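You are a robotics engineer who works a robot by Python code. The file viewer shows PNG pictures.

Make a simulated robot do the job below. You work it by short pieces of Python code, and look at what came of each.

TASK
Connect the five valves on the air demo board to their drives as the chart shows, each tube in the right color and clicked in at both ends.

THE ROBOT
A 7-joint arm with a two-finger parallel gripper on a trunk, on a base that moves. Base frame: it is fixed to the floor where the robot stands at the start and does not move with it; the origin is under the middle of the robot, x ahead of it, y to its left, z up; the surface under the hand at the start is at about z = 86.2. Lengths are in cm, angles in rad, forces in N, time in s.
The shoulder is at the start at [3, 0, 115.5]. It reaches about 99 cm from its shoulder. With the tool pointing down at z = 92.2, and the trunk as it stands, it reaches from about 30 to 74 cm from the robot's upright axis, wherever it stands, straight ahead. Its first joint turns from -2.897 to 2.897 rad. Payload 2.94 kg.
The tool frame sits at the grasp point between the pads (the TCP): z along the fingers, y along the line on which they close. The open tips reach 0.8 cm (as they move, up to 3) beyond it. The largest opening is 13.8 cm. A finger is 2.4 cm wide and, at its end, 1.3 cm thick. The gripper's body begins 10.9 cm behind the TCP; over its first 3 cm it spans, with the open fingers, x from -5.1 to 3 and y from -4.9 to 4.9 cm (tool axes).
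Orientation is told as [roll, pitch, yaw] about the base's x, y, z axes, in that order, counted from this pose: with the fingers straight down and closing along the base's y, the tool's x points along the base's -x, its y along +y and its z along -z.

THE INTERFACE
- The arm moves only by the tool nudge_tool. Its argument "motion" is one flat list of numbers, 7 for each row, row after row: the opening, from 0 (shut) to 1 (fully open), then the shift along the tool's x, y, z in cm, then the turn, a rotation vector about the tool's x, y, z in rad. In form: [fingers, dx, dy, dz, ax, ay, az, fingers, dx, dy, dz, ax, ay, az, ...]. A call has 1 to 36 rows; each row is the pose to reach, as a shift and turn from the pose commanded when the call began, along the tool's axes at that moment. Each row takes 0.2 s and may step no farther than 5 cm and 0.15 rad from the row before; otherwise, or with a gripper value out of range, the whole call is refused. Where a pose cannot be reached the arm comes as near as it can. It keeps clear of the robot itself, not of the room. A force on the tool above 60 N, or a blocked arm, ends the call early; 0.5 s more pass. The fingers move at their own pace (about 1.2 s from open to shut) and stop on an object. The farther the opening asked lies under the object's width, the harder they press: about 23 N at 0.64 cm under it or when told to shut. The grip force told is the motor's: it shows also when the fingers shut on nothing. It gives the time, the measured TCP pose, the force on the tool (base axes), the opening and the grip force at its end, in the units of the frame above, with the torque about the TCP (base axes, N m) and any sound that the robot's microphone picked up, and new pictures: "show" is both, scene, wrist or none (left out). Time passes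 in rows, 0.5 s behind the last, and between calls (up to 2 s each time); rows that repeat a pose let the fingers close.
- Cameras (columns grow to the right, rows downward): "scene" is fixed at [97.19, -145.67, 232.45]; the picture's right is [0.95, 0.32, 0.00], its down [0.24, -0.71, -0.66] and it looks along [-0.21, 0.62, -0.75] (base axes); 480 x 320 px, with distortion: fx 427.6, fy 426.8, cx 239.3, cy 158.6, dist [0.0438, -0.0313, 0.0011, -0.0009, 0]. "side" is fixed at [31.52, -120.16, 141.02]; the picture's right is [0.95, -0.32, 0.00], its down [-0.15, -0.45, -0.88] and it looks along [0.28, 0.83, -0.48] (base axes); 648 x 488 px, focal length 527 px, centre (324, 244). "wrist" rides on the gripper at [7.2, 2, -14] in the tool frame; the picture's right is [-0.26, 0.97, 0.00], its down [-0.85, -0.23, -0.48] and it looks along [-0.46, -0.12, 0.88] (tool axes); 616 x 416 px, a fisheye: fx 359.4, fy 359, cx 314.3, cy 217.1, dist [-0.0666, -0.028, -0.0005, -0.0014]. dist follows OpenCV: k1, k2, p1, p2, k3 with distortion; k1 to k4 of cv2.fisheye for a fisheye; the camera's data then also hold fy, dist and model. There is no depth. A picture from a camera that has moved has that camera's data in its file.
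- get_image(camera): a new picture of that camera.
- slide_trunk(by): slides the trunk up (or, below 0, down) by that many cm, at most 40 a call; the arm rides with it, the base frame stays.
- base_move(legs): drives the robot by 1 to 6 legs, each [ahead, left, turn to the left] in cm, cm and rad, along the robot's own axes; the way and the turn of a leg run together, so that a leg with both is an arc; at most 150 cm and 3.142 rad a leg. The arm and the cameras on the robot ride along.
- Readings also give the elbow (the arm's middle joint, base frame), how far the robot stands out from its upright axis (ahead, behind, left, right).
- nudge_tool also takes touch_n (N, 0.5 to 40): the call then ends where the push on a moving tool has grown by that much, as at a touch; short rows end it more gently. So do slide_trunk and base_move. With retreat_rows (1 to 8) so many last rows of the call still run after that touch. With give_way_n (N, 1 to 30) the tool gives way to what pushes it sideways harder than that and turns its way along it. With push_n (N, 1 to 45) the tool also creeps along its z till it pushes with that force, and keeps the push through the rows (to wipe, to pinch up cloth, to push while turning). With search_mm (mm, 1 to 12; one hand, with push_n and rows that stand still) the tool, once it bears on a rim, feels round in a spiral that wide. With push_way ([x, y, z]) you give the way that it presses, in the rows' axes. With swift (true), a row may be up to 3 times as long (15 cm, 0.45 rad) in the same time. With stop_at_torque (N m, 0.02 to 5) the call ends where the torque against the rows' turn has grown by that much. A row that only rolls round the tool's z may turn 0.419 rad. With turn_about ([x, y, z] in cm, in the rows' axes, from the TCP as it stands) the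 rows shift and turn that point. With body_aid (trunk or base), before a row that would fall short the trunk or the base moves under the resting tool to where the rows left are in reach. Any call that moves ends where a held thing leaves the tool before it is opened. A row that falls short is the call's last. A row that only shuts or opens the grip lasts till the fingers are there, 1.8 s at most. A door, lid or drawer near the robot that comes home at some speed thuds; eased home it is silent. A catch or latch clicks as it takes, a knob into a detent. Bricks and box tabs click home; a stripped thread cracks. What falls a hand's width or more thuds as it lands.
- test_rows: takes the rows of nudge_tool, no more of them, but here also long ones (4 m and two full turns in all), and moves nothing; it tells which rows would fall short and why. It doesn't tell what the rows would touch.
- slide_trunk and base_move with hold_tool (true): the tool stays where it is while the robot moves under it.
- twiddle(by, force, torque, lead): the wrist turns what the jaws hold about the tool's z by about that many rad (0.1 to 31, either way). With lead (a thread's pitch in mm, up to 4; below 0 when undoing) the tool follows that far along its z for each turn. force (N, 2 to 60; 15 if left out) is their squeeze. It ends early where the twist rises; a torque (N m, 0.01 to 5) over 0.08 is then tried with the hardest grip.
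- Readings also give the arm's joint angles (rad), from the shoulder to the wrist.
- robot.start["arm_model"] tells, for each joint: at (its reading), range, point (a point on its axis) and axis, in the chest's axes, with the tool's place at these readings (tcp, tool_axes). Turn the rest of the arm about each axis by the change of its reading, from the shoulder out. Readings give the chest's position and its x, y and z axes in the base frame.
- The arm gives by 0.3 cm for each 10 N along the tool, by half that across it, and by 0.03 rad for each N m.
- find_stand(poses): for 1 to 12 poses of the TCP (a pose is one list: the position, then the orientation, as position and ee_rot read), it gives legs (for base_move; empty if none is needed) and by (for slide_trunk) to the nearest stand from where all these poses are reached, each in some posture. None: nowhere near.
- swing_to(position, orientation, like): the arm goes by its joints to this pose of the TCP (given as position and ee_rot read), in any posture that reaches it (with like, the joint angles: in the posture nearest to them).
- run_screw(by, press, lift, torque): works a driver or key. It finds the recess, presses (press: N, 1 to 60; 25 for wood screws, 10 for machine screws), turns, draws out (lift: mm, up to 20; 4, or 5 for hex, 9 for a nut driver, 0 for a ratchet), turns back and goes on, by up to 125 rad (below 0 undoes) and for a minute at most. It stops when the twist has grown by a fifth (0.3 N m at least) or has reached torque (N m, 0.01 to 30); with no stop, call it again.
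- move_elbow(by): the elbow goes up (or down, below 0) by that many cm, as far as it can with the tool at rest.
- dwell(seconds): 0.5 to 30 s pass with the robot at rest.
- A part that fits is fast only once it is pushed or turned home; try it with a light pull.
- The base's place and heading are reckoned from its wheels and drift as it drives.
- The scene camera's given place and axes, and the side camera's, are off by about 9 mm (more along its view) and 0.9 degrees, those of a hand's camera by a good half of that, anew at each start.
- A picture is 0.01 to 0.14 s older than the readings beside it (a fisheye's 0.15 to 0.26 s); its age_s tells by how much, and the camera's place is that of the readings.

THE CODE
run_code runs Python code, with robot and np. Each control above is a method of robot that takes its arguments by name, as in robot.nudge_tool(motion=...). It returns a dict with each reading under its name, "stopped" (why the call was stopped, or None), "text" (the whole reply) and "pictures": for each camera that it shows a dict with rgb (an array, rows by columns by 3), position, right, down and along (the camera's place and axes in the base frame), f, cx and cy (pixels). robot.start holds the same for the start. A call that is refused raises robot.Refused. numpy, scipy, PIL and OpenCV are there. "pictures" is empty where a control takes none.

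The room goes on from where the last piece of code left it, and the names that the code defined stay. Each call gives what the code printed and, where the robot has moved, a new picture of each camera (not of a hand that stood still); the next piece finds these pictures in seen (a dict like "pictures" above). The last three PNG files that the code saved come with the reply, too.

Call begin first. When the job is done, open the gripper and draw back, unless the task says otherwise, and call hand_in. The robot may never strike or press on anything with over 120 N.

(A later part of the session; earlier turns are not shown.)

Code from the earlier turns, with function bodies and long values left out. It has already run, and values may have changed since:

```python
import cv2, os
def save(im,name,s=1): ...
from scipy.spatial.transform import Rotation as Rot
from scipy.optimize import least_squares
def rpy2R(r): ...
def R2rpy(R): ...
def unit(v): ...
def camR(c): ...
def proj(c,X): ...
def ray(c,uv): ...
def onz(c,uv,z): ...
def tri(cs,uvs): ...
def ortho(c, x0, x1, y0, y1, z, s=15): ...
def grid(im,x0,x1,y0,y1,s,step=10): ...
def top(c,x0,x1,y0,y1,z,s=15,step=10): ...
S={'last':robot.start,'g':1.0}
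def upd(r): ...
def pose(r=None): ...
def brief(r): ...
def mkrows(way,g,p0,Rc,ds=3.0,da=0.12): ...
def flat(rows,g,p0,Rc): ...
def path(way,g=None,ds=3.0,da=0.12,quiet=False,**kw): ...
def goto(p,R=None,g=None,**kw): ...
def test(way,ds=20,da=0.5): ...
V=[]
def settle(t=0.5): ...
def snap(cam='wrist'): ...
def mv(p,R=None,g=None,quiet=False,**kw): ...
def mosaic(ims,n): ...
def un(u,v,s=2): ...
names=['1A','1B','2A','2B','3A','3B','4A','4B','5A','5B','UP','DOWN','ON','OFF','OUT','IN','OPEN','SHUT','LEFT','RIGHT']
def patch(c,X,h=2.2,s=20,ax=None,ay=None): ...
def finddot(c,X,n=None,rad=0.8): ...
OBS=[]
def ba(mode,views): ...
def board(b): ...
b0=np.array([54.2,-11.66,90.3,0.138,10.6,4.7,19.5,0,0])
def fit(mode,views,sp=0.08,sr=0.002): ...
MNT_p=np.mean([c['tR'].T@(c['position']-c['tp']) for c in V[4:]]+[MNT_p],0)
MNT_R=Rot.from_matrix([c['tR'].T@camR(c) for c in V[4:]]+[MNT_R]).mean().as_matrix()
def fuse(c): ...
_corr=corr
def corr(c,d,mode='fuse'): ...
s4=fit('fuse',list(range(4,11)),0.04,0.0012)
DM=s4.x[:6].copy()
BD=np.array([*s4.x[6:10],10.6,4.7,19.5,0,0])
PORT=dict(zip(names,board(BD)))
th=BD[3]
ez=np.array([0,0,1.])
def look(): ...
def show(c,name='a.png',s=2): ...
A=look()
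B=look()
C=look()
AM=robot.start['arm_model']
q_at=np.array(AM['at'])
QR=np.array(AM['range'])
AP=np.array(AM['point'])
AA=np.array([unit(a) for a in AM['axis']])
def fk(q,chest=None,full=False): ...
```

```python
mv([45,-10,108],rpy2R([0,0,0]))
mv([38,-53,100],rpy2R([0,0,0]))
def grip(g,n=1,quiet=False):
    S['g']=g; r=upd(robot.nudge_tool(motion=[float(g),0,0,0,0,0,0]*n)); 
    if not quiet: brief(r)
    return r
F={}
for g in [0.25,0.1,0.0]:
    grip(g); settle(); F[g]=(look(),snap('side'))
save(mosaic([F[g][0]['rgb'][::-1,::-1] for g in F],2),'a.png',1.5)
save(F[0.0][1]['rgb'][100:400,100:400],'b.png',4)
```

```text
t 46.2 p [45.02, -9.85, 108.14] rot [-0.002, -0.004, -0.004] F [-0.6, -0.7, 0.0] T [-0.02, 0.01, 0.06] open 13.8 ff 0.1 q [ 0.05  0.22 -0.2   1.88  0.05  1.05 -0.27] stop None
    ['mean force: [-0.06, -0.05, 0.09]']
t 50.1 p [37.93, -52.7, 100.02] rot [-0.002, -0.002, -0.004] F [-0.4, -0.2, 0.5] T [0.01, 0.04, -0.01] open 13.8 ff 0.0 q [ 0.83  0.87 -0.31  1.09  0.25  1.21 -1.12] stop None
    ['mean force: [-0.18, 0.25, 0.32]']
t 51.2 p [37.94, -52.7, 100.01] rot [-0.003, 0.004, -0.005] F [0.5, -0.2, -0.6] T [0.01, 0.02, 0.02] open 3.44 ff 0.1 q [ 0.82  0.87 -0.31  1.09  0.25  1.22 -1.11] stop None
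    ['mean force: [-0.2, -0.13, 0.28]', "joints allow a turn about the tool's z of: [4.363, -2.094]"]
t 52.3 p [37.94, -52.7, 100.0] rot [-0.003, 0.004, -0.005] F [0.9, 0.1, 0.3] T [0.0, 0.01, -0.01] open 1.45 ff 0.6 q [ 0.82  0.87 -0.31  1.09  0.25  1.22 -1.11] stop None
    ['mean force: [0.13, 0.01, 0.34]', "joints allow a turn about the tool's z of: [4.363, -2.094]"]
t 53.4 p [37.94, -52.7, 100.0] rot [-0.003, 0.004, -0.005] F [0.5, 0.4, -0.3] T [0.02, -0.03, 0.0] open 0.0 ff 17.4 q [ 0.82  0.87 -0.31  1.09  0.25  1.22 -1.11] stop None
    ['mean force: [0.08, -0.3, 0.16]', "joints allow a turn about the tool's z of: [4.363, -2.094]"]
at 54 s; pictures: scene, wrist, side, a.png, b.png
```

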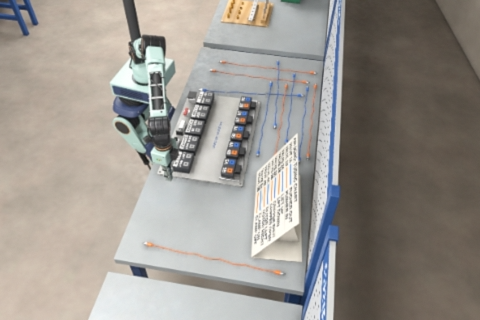

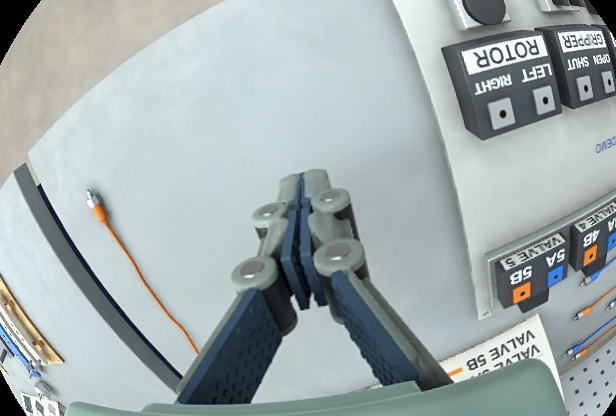

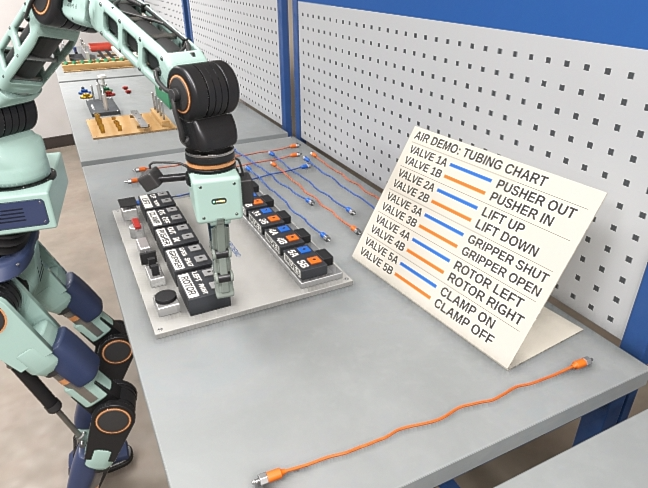

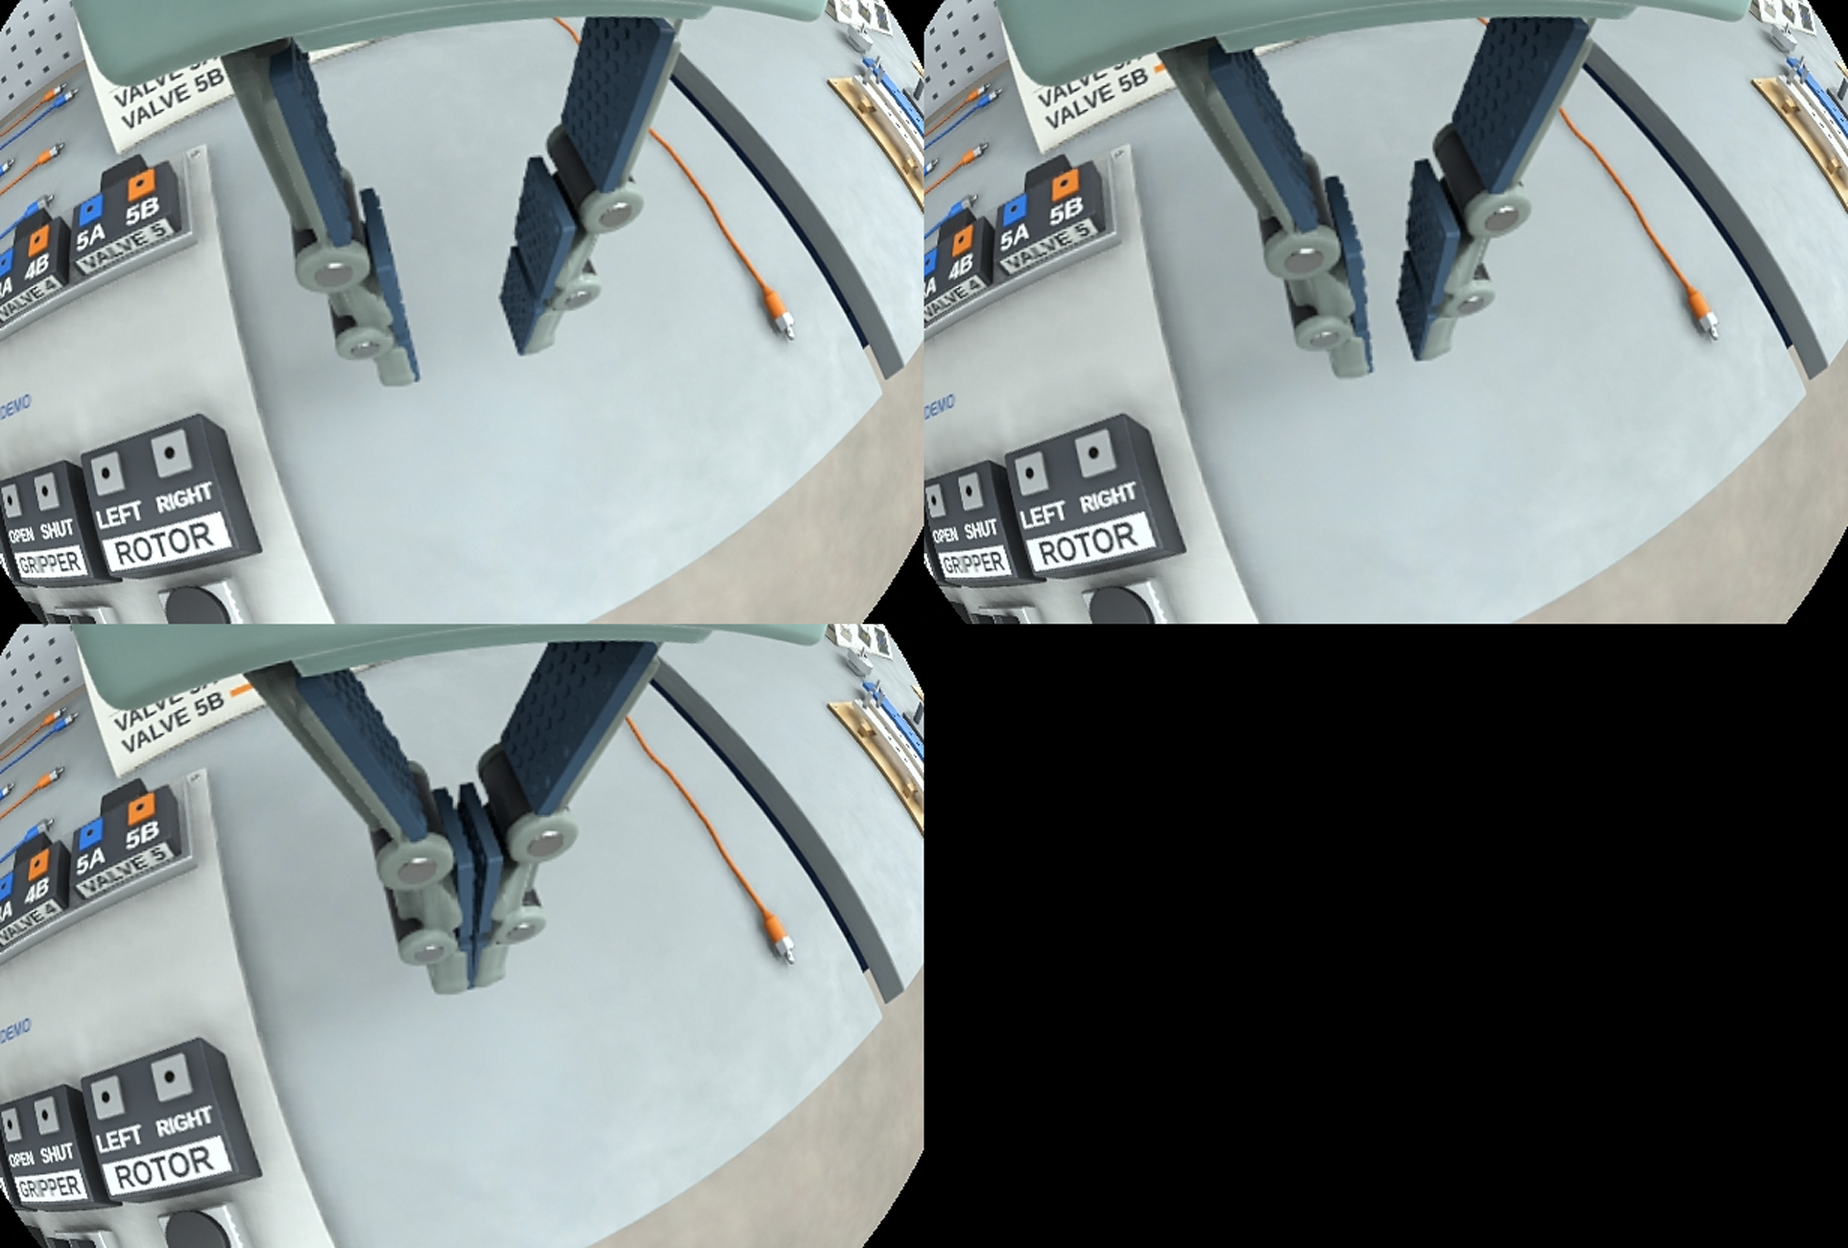

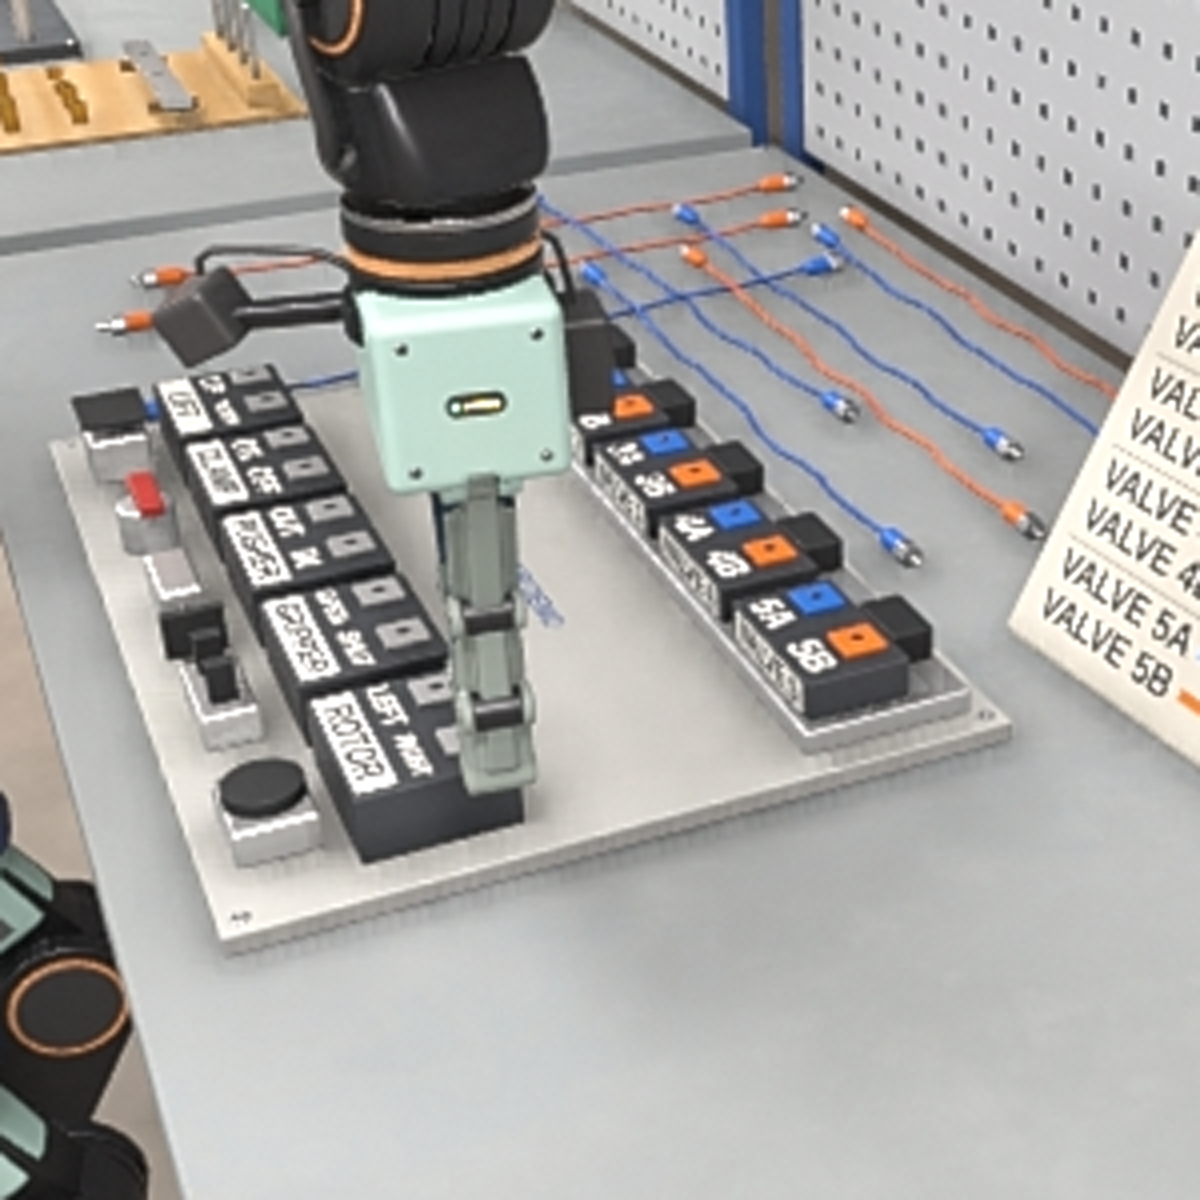

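```python
def toolcam(c):
    d=dict(c); R=c['tR'].T@camR(c); d['position']=c['tR'].T@(c['position']-c['tp']); d['right'],d['down'],d['along']=R.T; return d
TC=toolcam(F[0.25][0]); print(TC['position'])
def ony(c,uv,y):
    D=ray(c,uv); t=(y-c['position'][1])/D[:,1]; return c['position']+D*t[:,None]
save(mosaic([cv2.resize(F[g][0]['rgb'][::-1,::-1][100:280,200:420].copy(),None,fx=4,fy=4,interpolation=cv2.INTER_CUBIC) for g in F],2),'a.png')
grip(0.1)
mv([38,-53,91],rpy2R([0,0,0]))
r=goto([38,-53,86.5],ds=0.2,touch_n=3); r=settle(); brief(r)
save(snap('side')['rgb'][250:420,150:320],'b.png',5)
mv([38,-53,92])
```

```text
[  7.28   2.27 -14.26]
t 54.5 p [37.94, -52.7, 100.0] rot [-0.003, 0.004, -0.005] F [-0.2, 0.0, -0.6] T [0.02, 0.01, 0.02] open 1.39 ff 0.1 q [ 0.82  0.87 -0.31  1.09  0.25  1.22 -1.11] stop None
    ['mean force: [-0.3, 0.23, 0.16]', "joints allow a turn about the tool's z of: [4.363, -2.094]"]
t 56.3 p [37.82, -53.19, 91.21] rot [0.0, -0.005, 0.006] F [0.1, 0.8, 0.0] T [-0.01, -0.01, -0.02] open 1.39 ff 0.1 q [ 0.85  0.98 -0.28  1.13  0.27  1.06 -1.14] stop None
    ['mean force: [0.03, 0.21, -0.21]']
t 60.7 p [38.11, -53.17, 87.82] rot [0.0, -0.005, 0.006] F [0.1, -0.2, 0.6] T [-0.01, -0.01, 0.0] open 1.39 ff 0.1 q [ 0.84  1.04 -0.29  1.13  0.3   1.01 -1.16] stop stopped in row 19: the force on the tool changed by as much as was asked; the commanded pose now lies on the row's line, as far along as the tool got
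    ["joints allow a turn about the tool's z of: [4.538, -2.443]", "stopped in row 19: the force on the tool changed by as much as was asked; the commanded pose now lies on the row's line, as far along as the tool got"]
t 61.2 p [37.96, -53.29, 87.75] rot [0.0, -0.005, 0.006] F [-1.4, 0.5, 0.1] T [0.03, 0.02, -0.01] open 1.39 ff 0.2 q [ 0.84  1.04 -0.29  1.13  0.3   1.01 -1.16] stop None
    ['mean force: [-0.01, 0.47, -0.07]']
t 62.4 p [37.97, -52.81, 92.07] rot [0.0, -0.005, 0.006] F [-0.9, 0.4, 0.7] T [-0.01, -0.02, -0.01] open 1.39 ff 0.1 q [ 0.83  0.97 -0.3   1.14  0.29  1.07 -1.15] stop None
    ['mean force: [-0.19, -0.4, -0.1]']
at 62 s; pictures: scene, wrist, side, a.png, b.png
```

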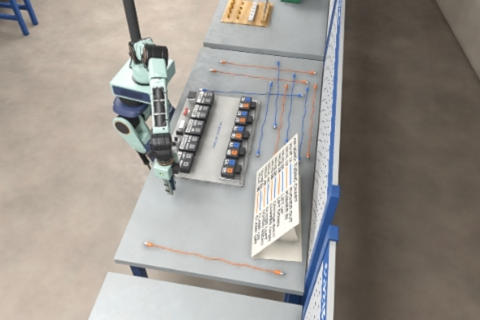

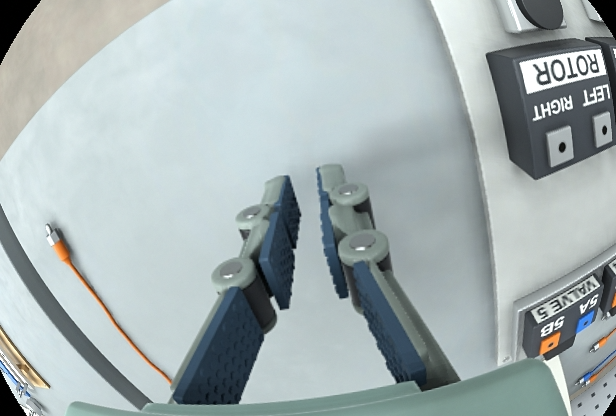

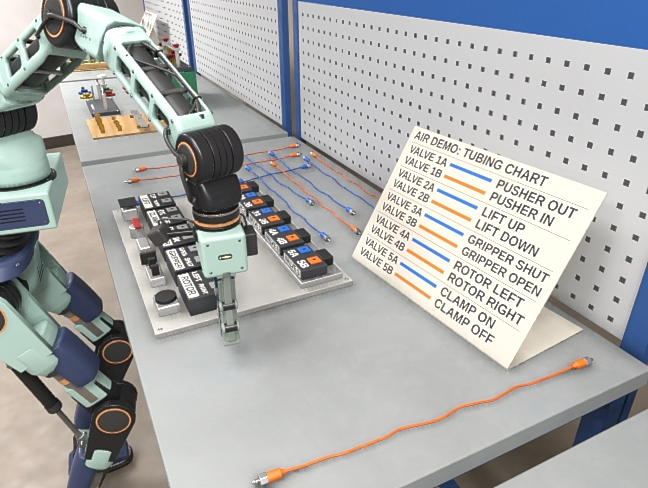

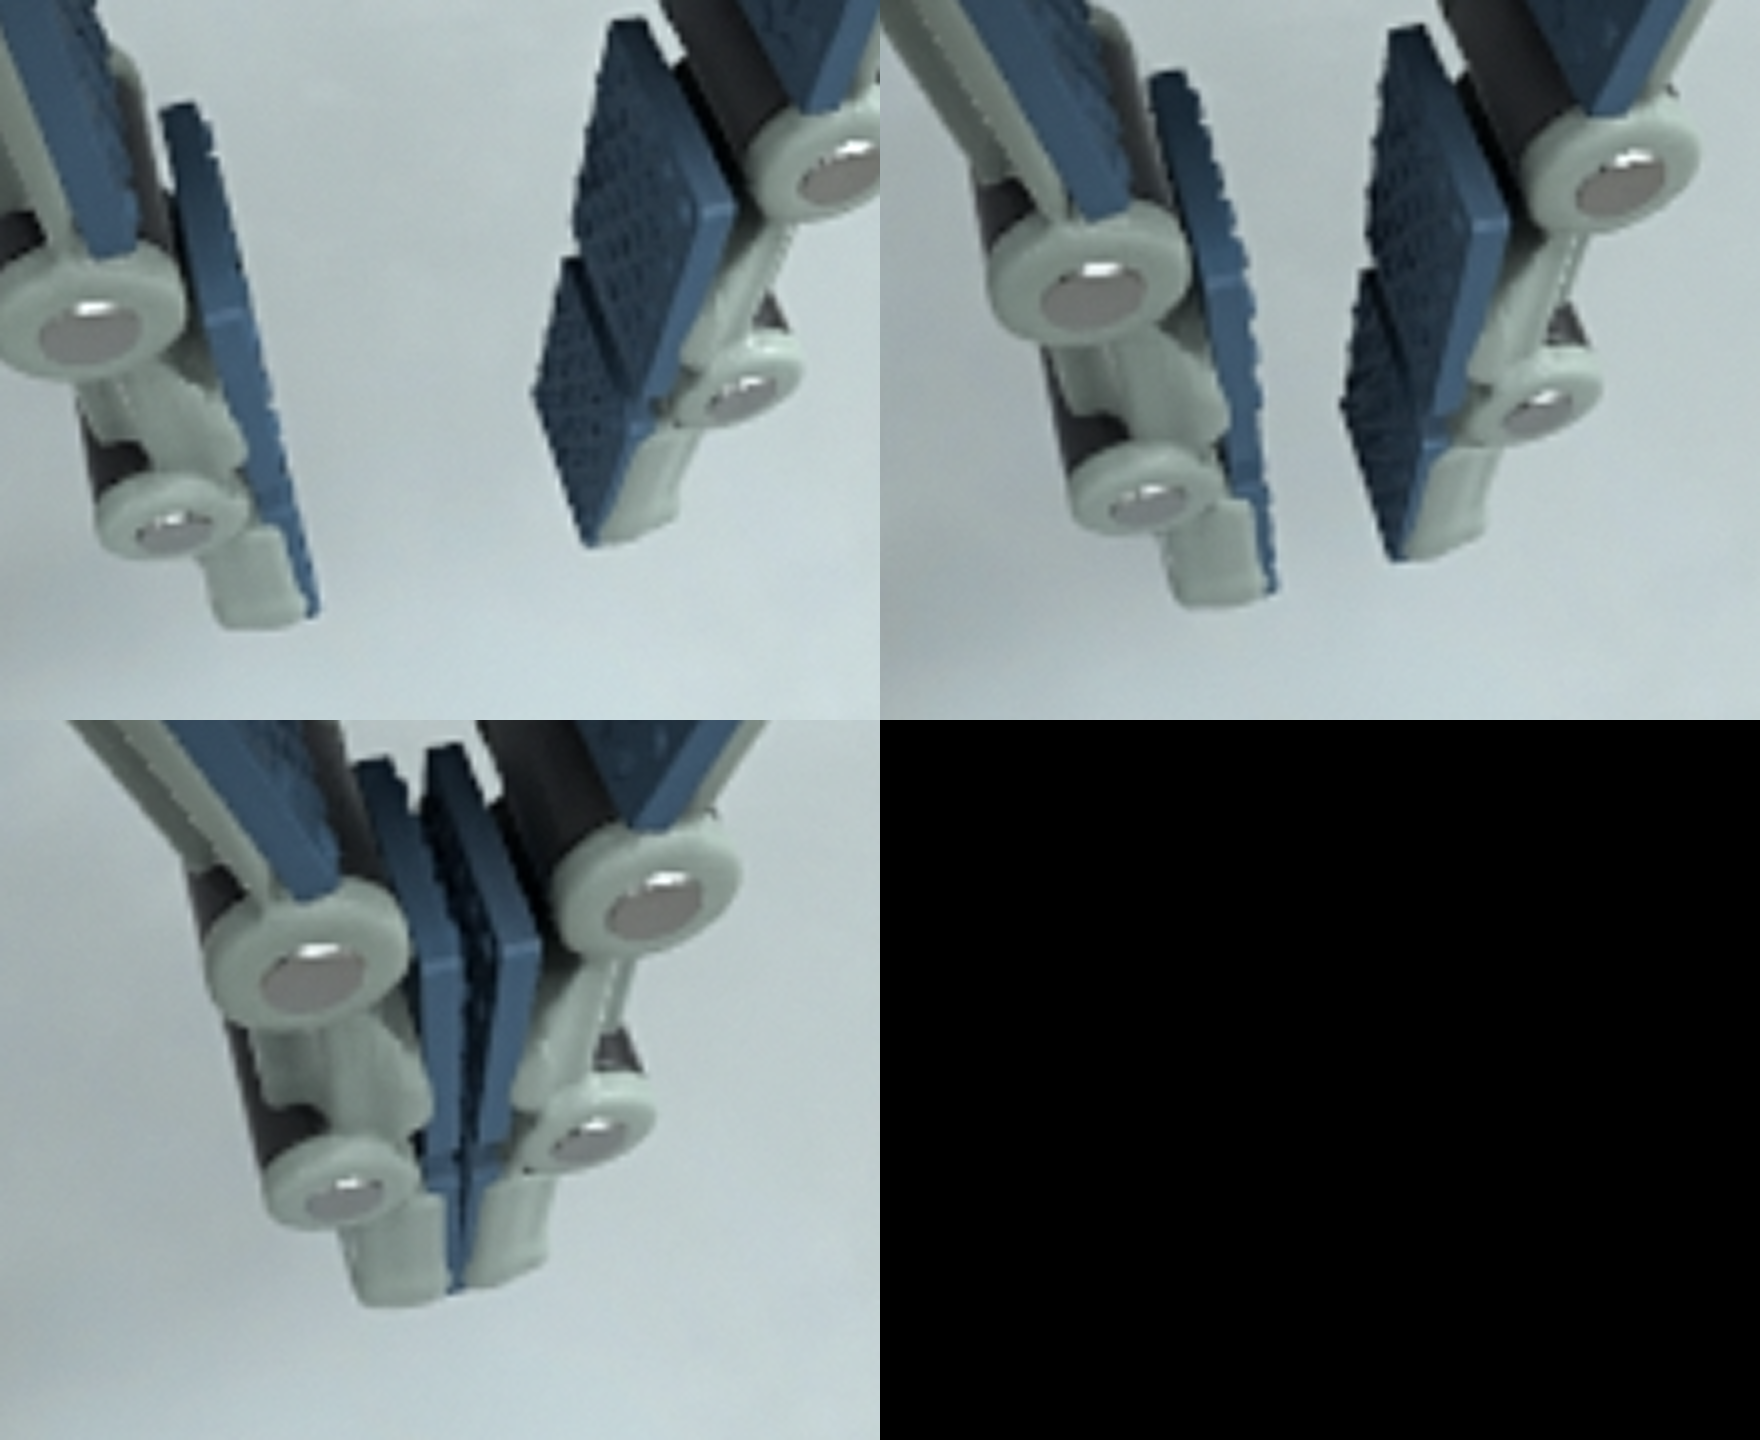

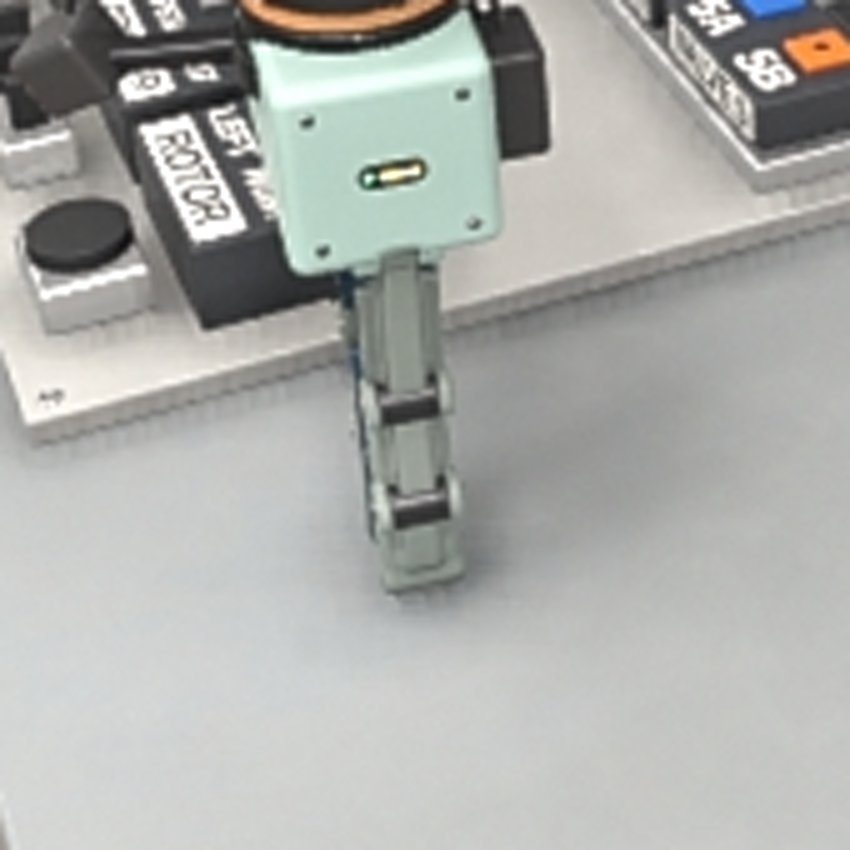

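```python
def uc(u,v,x0,y0,s): # pixel in a crop of the flipped picture
    return np.array([615-(x0+(u+.5)/s-.5),415-(y0+(v+.5)/s-.5)])
def onx(c,uv,x):
    D=ray(c,uv); t=(x-c['position'][0])/D[:,0]; return c['position']+D*t[:,None]
print('g.25 right pad tip near/far', ony(TC,[uc(587,546,200,100,4),uc(531,392,200,100,4),uc(626,437,200,100,4),uc(565,260,200,100,4),uc(697,208,200,100,4),uc(612,20,200,100,4)],-1.72))
print('g.25 near corners on x=1.2',onx(TC,[uc(587,546,200,100,4),uc(319,612,200,100,4)],1.2))
print('g.1 near corners on x=1.2',onx(TC,[uc(1390-880,560,200,100,4),uc(1278-880,590,200,100,4)],1.2))
print('g0',onx(TC,[uc(455,1292-720,200,100,4)],1.2))
print('open',onx(TC,[un(897,388),un(335,523)],1.2), ony(TC,[un(897,388),un(856,315)],-6.9),ony(TC,[un(335,523),un(328,432)],6.9))
print(onx(TC,[uc(531,392,200,100,4),uc(1340-880,405,200,100,4)],-1.2))
```

```text
g.25 right pad tip near/far [[ 1.18 -1.72  2.61]
 [-1.25 -1.72  2.83]
 [ 1.3  -1.72 -0.72]
 [-0.91 -1.72 -0.9 ]
 [ 1.35 -1.72 -4.96]
 [-0.75 -1.72 -5.01]]
g.25 near corners on x=1.2 [[ 1.2  -1.71  2.56]
 [ 1.2   1.79  2.56]]
g.1 near corners on x=1.2 [[ 1.2  -0.67  2.36]
 [ 1.2   0.77  2.45]]
g0 [[1.2  0.04 2.3 ]]
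open [[ 1.2  -7.01  0.49]
 [ 1.2   6.97  0.51]] [[ 1.27 -6.9   0.32]
 [-1.16 -6.9   0.56]] [[ 1.3   6.9   0.28]
 [-1.13  6.9   0.44]]
[[-1.2  -1.7   2.73]
 [-1.2  -0.7   2.63]]
at 62 s; pictures: none, as the robot has not moved
```

```python
print(tri([A,B],[un(441,501),un(327,643)]))
print(tri([A,B],[un(449,234),un(336,266)]))
print(tri([A,B],[un(413,198),un(294,213)]))
print(tri([A,B,C],[un(984,359),un(1008,450),un(401,458)]))
print('screw',tri([A,B,C],[un(782,537),un(734,707),un(81,683)]))
print('cross',tri([A,B],[un(609,415),un(524,537)]),tri([A,B],[un(621,481),un(540,628)]))
save(top(C,60,78,-24,2,85.9,50,2),'a.png')
```

```text
(array([57.15, 34.45, 86.07]), [0.3, 0.4])
(array([76.77, 37.24, 85.46]), [0.2, 0.2])
(array([79.94, 40.55, 85.97]), [0.5, 0.6])
(array([68.45, -0.07, 85.77]), [0.7, 0.8, 0.6])
screw (array([55.7 , 15.82, 86.39]), [1.4, 0.5, 1.2])
cross (array([63.2 , 25.55, 85.51]), [0.5, 0.7]) (array([59.04, 24.63, 85.7 ]), [0.2, 0.2])
at 62 s; pictures: a.png
```

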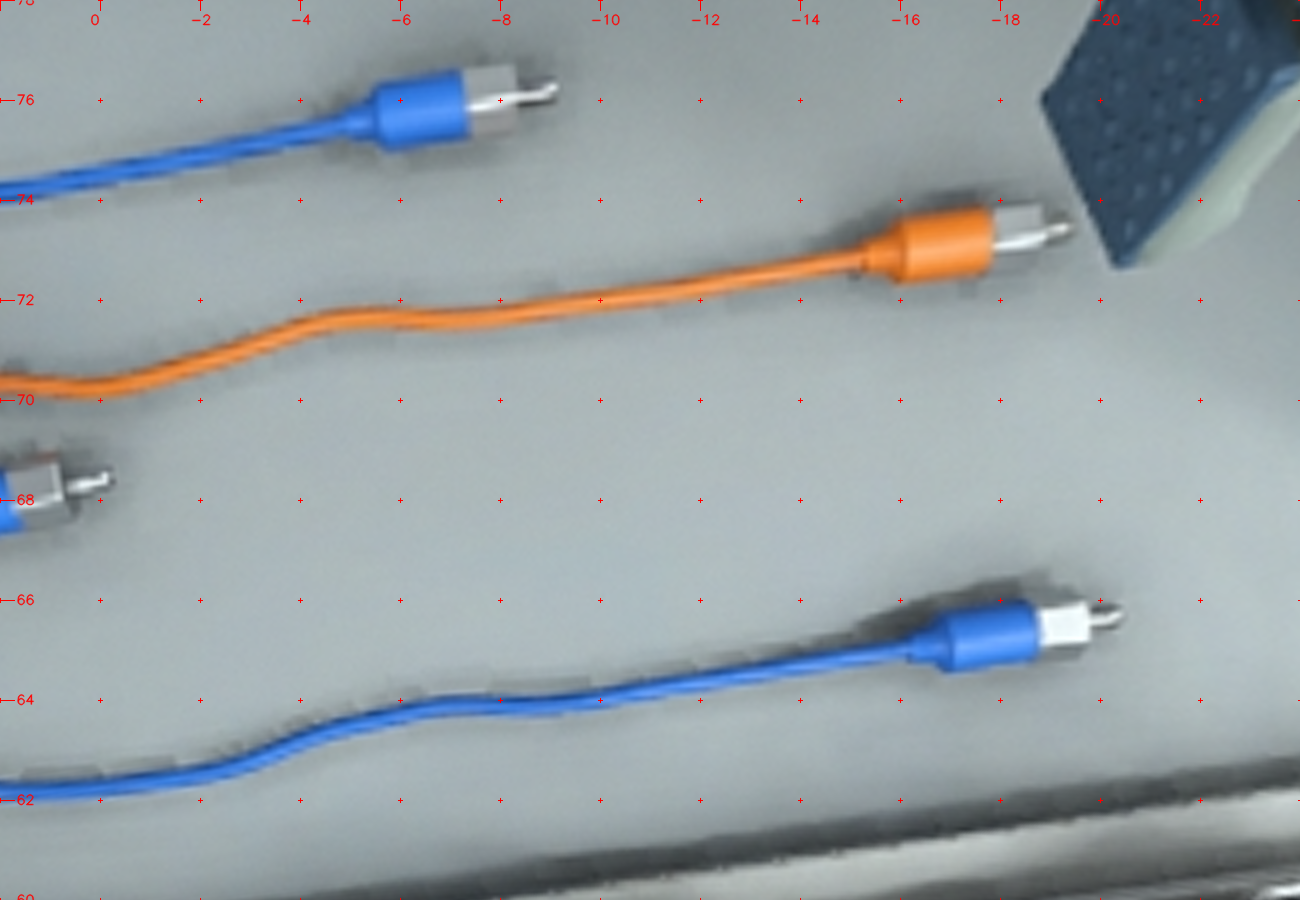

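```python
ZT=85.2; ZP=85.9; AL=np.radians(50)
def hdir(a): return np.array([np.cos(a),np.sin(a),0.])
def pickR(az,al=AL):
    d=hdir(az); z=d*np.sin(al)-ez*np.cos(al); x=d*np.cos(al)+ez*np.sin(al); return np.c_[x,np.cross(z,x),z]
def insR(az,al=AL):
    h=hdir(az); z=h*np.cos(al)-ez*np.sin(al); x=-h*np.sin(al)-ez*np.cos(al); return np.c_[x,np.cross(z,x),z]
KC=np.array([-1.2,0,2.5]); LG=1.95
def Hnom(al=AL,L=LG): return KC+0.65*np.array([np.sin(al),0,-np.cos(al)])+L*np.array([np.cos(al),0,np.sin(al)])
print(Hnom())
def stand(p,R): 
    r=robot.find_stand(poses=[list(map(float,p))+list(map(float,R2rpy(R)))]); return r['text']
mv([40,-45,105],rpy2R([0,0,0]),g=0.25)
for n in ['1A','3A','5B','UP','OUT','RIGHT']:
    for az in [-1.2,-0.6,0.14,0.8,1.4]:
        R=insR(az); p=PORT[n]-R@Hnom(); print(n,az,stand(p,R).replace('\n',' '))
for n,X,az in [('B1L',[57.3,33.6,ZP],1.75),('B1R',[65.6,-19.6,ZP],-1.42),('B5n',[23,15,ZP],3.3),('B5f',[75.7,28.4,ZP],0.2),('O4f',[77,48,ZP],0.15),('B3L',[68,44,ZP],1.7),('O1R',[73.4,-18.6,ZP],-1.42)]:
    R=pickR(az); print(n,stand(np.array(X)-R@Hnom(),R).replace('\n',' '))
```

```text
[0.55 0.   3.58]
t 64.6 p [40.14, -45.17, 104.91] rot [0.002, 0.005, -0.003] F [-0.6, 0.4, 0.2] T [0.0, 0.0, 0.01] open 3.4 ff 0.1 q [ 0.68  0.68 -0.33  1.28  0.22  1.22 -1.02] stop None
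    ['mean force: [0.17, 0.04, -0.35]']
1A -1.2 legs: [] by: 0.0
1A -0.6 legs: [] by: 0.0
1A 0.14 legs: [] by: 0.0
1A 0.8 legs: [] by: 0.0
1A 1.4 legs: [] by: 0.0
3A -1.2 legs: [] by: 0.0
3A -0.6 legs: [] by: 0.0
3A 0.14 legs: [] by: 0.0
3A 0.8 legs: [] by: 0.0
3A 1.4 legs: [] by: 0.0
5B -1.2 legs: [] by: 0.0
5B -0.6 legs: [] by: 0.0
5B 0.14 legs: [] by: 0.0
5B 0.8 legs: [[0.0, -15.0, 0.0]] by: 0.0
5B 1.4 legs: [[0.0, -30.0, 0.0]] by: 0.0
UP -1.2 legs: [] by: 0.0
UP -0.6 legs: [[0.0, -7.5, 0.0]] by: 0.0
UP 0.14 legs: [] by: -30.0
UP 0.8 legs: [[-15.0, 0.0, 0.0]] by: 0.0
UP 1.4 legs: [] by: 0.0
OUT -1.2 legs: [] by: -10.0
OUT -0.6 legs: [[-15.0, 0.0, 0.0]] by: 0.0
OUT 0.14 legs: [] by: -20.0
OUT 0.8 legs: [] by: 0.0
OUT 1.4 legs: [] by: 0.0
RIGHT -1.2 legs: [] by: 0.0
RIGHT -0.6 legs: [] by: 0.0
RIGHT 0.14 legs: [] by: 0.0
RIGHT 0.8 legs: [] by: 0.0
RIGHT 1.4 legs: [[0.0, -15.0, 0.0]] by: 0.0
B1L legs: [[7.5, 0.0, 0.0]] by: -30.0
B1R legs: [] by: -10.0
B5n legs: [] by: 0.0
B5f legs: [] by: 0.0
O4f legs: [[0.0, 15.0, 0.0]] by: -10.0
B3L legs: [[15.0, 15.0, 0.0]] by: -30.0
O1R legs: [[15.0, 0.0, 0.0]] by: -30.0
at 65 s; pictures: scene, wrist, side
```

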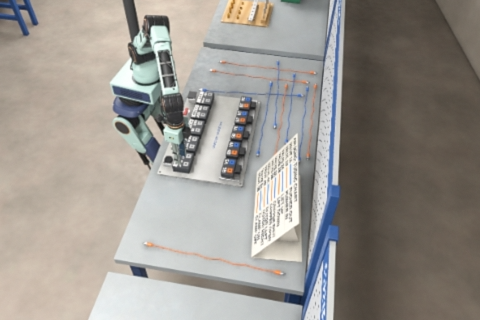

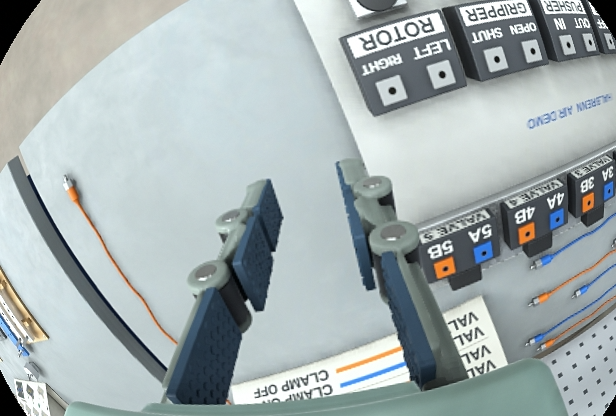

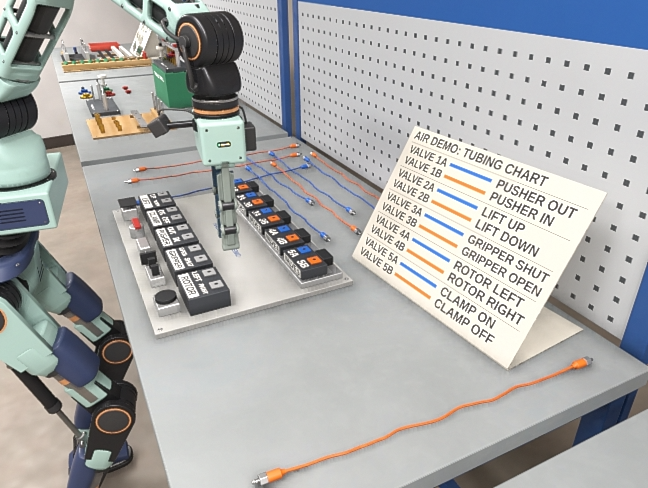

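```python
QM=QR.mean(1); QW=(QR[:,1]-QR[:,0])/2
def ik(p,R,q0,chest=None,it=60,null=0.0):
    q=np.array(q0,float)
    for k in range(it):
        pp,Rr,pts,ax=fk(q,chest,True)
        e=np.r_[(p-pp)/30,cv2.Rodrigues(R@Rr.T)[0].ravel()]
        if np.linalg.norm(e)<2e-4 and (null==0 or k>it//2): break
        J=np.r_[np.cross(ax,pp-pts).T/30,ax.T]
        Ji=J.T@np.linalg.inv(J@J.T+1e-3*np.eye(6))
        dq=Ji@e
        if null and k<it//2: dq+=(np.eye(7)-np.linalg.pinv(J)@J)@(-null*((q-QM)/QW)**5/QW)
        m=np.abs(dq).max(); 
        if m>0.3: dq*=0.3/m
        q=np.clip(q+dq,QR[:,0],QR[:,1])
    pp,Rr=fk(q,chest); return q,np.linalg.norm(np.r_[(p-pp),30*cv2.Rodrigues(R@Rr.T)[0].ravel()])
rng=np.random.default_rng(0)
def iks(p,R,chest=None,n=20):
    out=[]
    for i in range(n):
        q0=QM+QW*rng.uniform(-.8,.8,7); q0[0]=-np.arctan2(p[1],p[0]); q0[1]=0.7; q0[2]*=0.4
        q,e=ik(p,R,q0,chest,null=0.5)
        if e<0.1: out.append(q)
    return out
R=pickR(1.75); p=np.array([57.3,33.6,ZP])-R@Hnom(); print(p,R2rpy(R))
for q in iks(p,R,n=10): print(q, fk(q,full=True)[2][3])
print(test([([50,0,105],rpy2R([0,0,0])),(p+[0,0,10],R),(p,R)]))
```

```text
[57.85 30.56 87.78] [ 0.    0.87 -1.39]
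[-0.37  1.12 -0.33  1.32  1.33  1.25  0.78] [ 34.93  11.26 128.18]
[-0.1   1.1   0.12  1.32 -2.19 -1.02 -2.24] [ 36.38   3.59 128.93]
[-0.14  1.09  0.04  1.32 -2.12 -1.06 -2.27] [ 36.17   4.92 129.03]
[0.25 1.25 0.73 1.32 0.25 0.81 1.28] [ 37.38  -6.55 124.64]
[-0.17  1.09  0.01  1.32 -2.09 -1.07 -2.28] [ 36.07   5.53 129.05]
[-0.24  1.1  -0.11  1.32 -2.   -1.13 -2.31] [ 35.72   7.47 128.96]
[-0.24  1.1  -0.12  1.32 -1.99 -1.14 -2.31] [ 35.69   7.66 128.94]
[-0.46  1.16 -0.49  1.32 -1.7  -1.34 -2.37] [ 34.33  13.74 127.19]
[ 0.48  1.68  1.43  1.32  2.32 -0.96 -1.24] [ 36.24 -13.6  111.2 ]
every row is in reach
at 65 s; pictures: scene, wrist, side
```

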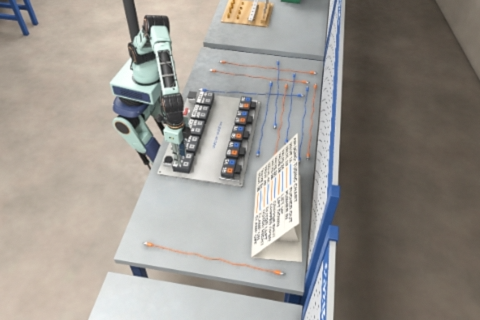

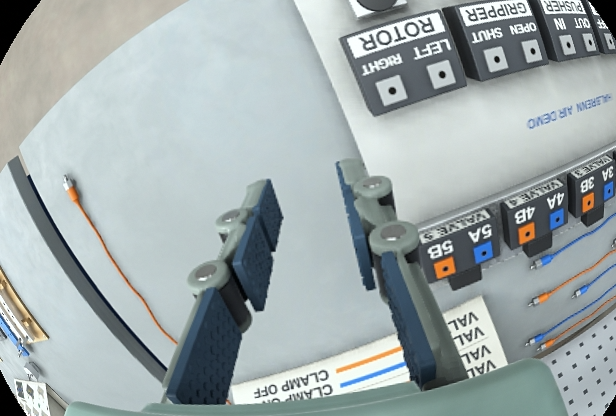

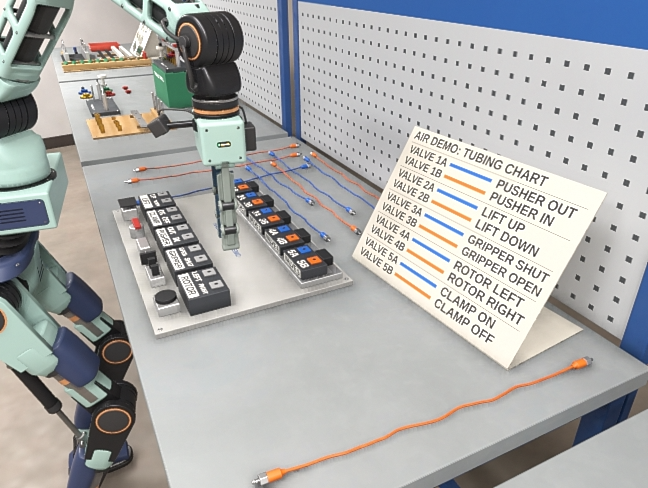

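```python
def colmask(im,col):
    f=im.astype(float); r,g,b=f[...,0],f[...,1],f[...,2]
    if col=='b': return np.clip(((b-r)-55)/40,0,1)*np.clip((b-105)/30,0,1)
    return np.clip(((r-b)-45)/50,0,1)
PROF=[(-0.8,0.0),(-0.7,0.17),(-0.55,0.2),(0,0.2),(0,0.68),(1.0,0.68),(1.0,0.7),(2.8,0.7),(2.85,0.4),(3.5,0.28)]
def basis(a):
    a=unit(a); u=unit(np.cross(a,[0,0,1.] if abs(a[2])<0.9 else [1.,0,0])); return a,u,np.cross(a,u)
def ring(H,a,s,r,n=24):
    a,u,v=basis(a); t=np.linspace(0,2*np.pi,n,endpoint=False)
    return H-a*s+r*(np.outer(np.cos(t),u)+np.outer(np.sin(t),v))
def hull(c,H,a,s0,r0,s1,r1):
    uv=proj(c,np.r_[ring(H,a,s0,r0),ring(H,a,s1,r1)]); return cv2.convexHull(uv.astype(np.float32)).reshape(-1,2)
def zoom(c,X,half=50,s=8,plugs=(),pts=(),circ=()):
    u,v=proj(c,X)[0]; u0,v0=int(round(u))-half,int(round(v))-half
    pad=cv2.copyMakeBorder(c['rgb'],400,400,400,400,cv2.BORDER_CONSTANT)
    im=cv2.resize(pad[v0+400:v0+400+2*half,u0+400:u0+400+2*half],None,fx=s,fy=s,interpolation=cv2.INTER_CUBIC)
    T=lambda uv:((np.array(uv)-[u0,v0]+.5)*s-.5)
    for H,a in plugs:
        for q in [(-0.8,0.2,0,0.2),(0,0.7,1.0,0.7),(1.0,0.7,2.8,0.7)]:
            cv2.polylines(im,[np.round(T(hull(c,H,a,*q))*16).astype(np.int32)],True,(0,255,0),1,cv2.LINE_AA,4)
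    for P_ in pts: cv2.drawMarker(im,tuple(int(round(t)) for t in T(proj(c,P_)[0])),(255,0,0),cv2.MARKER_CROSS,12)
    for pl in circ: cv2.polylines(im,[np.round(T(proj(c,pl))*16).astype(np.int32)],True,(255,0,255),1,cv2.LINE_AA,4)
    n=2*half*s
    S['unz']=lambda x,y,u0=u0,v0=v0:np.array([(n-1-x+.5)/s-.5+u0,(n-1-y+.5)/s-.5+v0])
    return im[::-1,::-1].copy()
def fitplug(c,H,az,col,z=None,wide=True):
    # silhouette fit of sleeve+boot for a plug lying flat; H = centre of the nut's face
    z=H[2] if z is None else z; M=colmask(c['rgb'],col); s=25
    def sample(x):
        H_=np.array([x[0],x[1],z]); a=hdir(x[2]); return H_,a
    u,v=proj(c,np.array(H)-1.9*hdir(az))[0]; h=60; u0,v0=int(u)-h,int(v)-h
    Mp=cv2.copyMakeBorder(M.astype(np.float32),300,300,300,300,cv2.BORDER_CONSTANT)[v0+300:v0+300+2*h,u0+300:u0+300+2*h]
    k=4; Mk=cv2.resize(Mp,None,fx=k,fy=k,interpolation=cv2.INTER_LINEAR)
    def cost(x):
        H_,a=sample(x); im=np.zeros(Mk.shape,np.uint8)
        T=lambda uv:np.round(((uv-[u0,v0]+.5)*k-.5)*16).astype(np.int32)
        for q in [(1.0,0.7,2.8,0.7),(2.8,0.4,3.5,0.28)]: cv2.fillConvexPoly(im,T(hull(c,H_,a,*q)),255,cv2.LINE_AA,4)
        if a@(c['position']-H_)>0: cv2.fillConvexPoly(im,T(hull(c,H_,a,0,0.66,1.0,0.66)),0,cv2.LINE_AA,4)
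        m=im/255.; return -(m*(2*Mk-1)).sum()/ (k*k)
    from scipy.optimize import minimize
    def c2(y): return cost(np.r_[y[:2]+1.9*hdir(y[2])[:2],y[2]])
    y=np.r_[(np.array(H)-1.9*hdir(az))[:2],az]
    if wide:
        g=[(c2(y+[i,j,0]),i,j) for i in np.arange(-1.2,1.3,.4) for j in np.arange(-1.2,1.3,.4)]; _,i,j=min(g); y=y+[i,j,0]
    for rep in range(2):
        r=minimize(c2,y,method='Nelder-Mead',options=dict(initial_simplex=np.r_[[y],y+np.diag([.15,.15,.12])],xatol=.005,fatol=.05)); y=r.x
    return np.r_[y[:2]+1.9*hdir(y[2])[:2],z],y[2],-r.fun
H,az,sc=fitplug(B,np.array([57.3,33.6,ZP]),1.75,'b'); print(H,az,sc)
R=pickR(az); p=H-R@Hnom()
path([([50,0,105],rpy2R([0,0,0])),(p+[0,0,6],R)],g=0.25); settle(); c=look()
H,az,sc=fitplug(c,H,az,'b'); print(H,az,sc)
save(zoom(c,H,plugs=[(H,hdir(az))]),'a.png')
```

```text
[57.26 33.72 85.9 ] 1.77191171877491 229.3893162340948
t 71.0 p [57.77, 30.91, 93.68] rot [-0.002, 0.869, -1.371] F [-0.1, -0.3, 0.1] T [-0.04, -0.02, 0.03] open 3.4 ff 0.1 q [-0.16  0.99  0.02  1.33  0.99  1.12  0.95] stop None
    ["joints allow a turn about the tool's z of: [2.094, -5.061]"]
[57.33 33.62 85.9 ] 1.74551884426713 499.2190922614699
at 71 s; pictures: scene, wrist, side, a.png
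```

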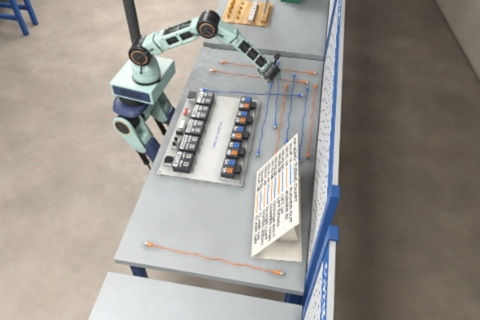

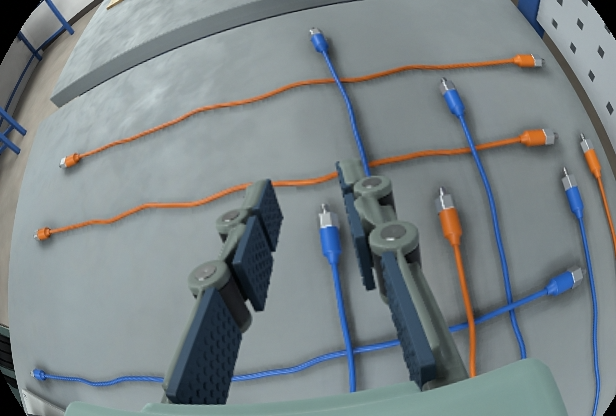

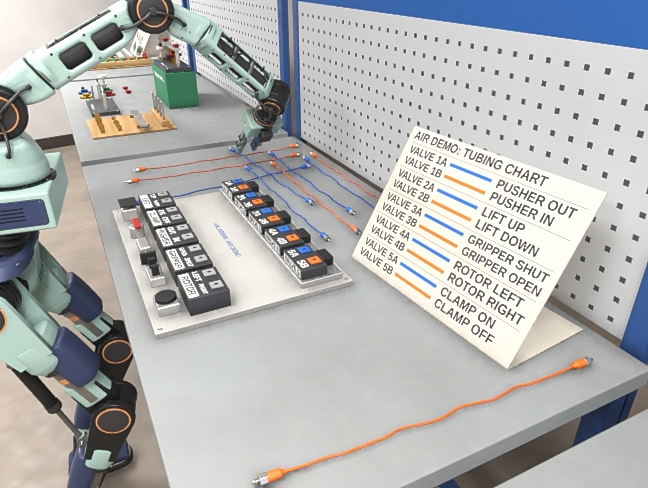

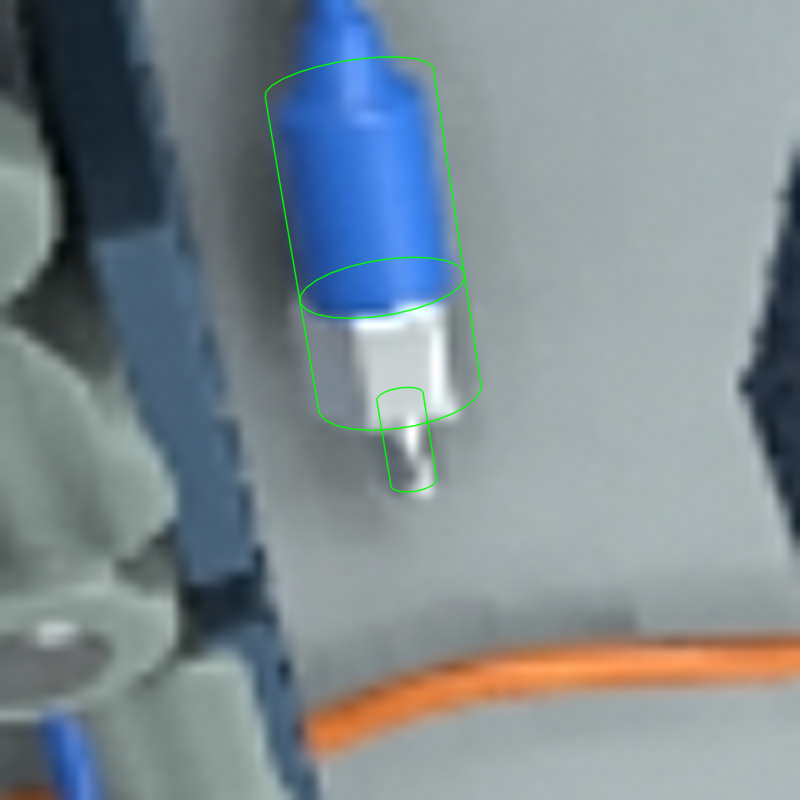

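```python
R=pickR(az); p=H-R@Hnom()
mv(p+[0,0,1.6],R,g=0.22,ds=1.5); c=look()
H,az,sc=fitplug(c,H,az,'b',wide=False); print(H,az,sc,'in tool',c['tR'].T@(H-c['tp']))
R=pickR(az); p=H-R@Hnom()
d=p-c['tp']; p1=pose()[0]+[d[0],d[1],0]
r=path([(p1-[0,0,0.6],R),(np.r_[p1[:2],p[2]-0.6],R)],ds=0.15,touch_n=2.5); r=settle(); brief(r); print('nominal',p)
c=look(); H2,az2,sc=fitplug(c,H,az,'b',wide=False); print(H2,az2,sc,'in tool',c['tR'].T@(H2-c['tp']))
save(zoom(c,H2,plugs=[(H2,hdir(az2))]),'a.png')
```

```text
t 72.9 p [57.95, 30.27, 89.58] rot [0.002, 0.878, -1.398] F [1.0, 0.4, 0.3] T [0.0, -0.01, 0.0] open 3.0 ff 0.2 q [-0.16  1.06  0.01  1.34  1.04  1.08  0.87] stop None
    ['mean force: [0.0, -0.16, 0.28]']
[57.26 33.58 85.9 ] 1.7891517820205571 295.43255823022304 in tool [-0.73 -0.1   4.91]
t 76.6 p [57.83, 30.64, 87.7] rot [0.0, 0.872, -1.347] F [-0.6, 0.1, 0.5] T [0.0, -0.02, 0.0] open 3.0 ff 0.0 q [-0.17  1.12  0.01  1.27  1.01  1.11  0.87] stop stopped in row 16: the force on the tool changed by as much as was asked; the commanded pose now lies on the row's line, as far along as the tool got
    ["joints allow a turn about the tool's z of: [2.094, -4.887]", "stopped in row 16: the force on the tool changed by as much as was asked; the commanded pose now lies on the row's line, as far along as the tool got"]
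t 77.2 p [57.83, 30.64, 87.71] rot [0.0, 0.872, -1.347] F [-0.3, 1.1, -0.3] T [0.02, 0.05, 0.01] open 3.0 ff 0.2 q [-0.17  1.11  0.01  1.27  1.01  1.11  0.87] stop None
    ['mean force: [0.49, -0.04, 0.36]']
nominal [57.93 30.56 87.78]
[56.85 33.68 85.9 ] 1.8991553950994282 -236.55653362991472 in tool [ 0.59 -0.23  3.52]
at 77 s; pictures: scene, wrist, side, a.png
```

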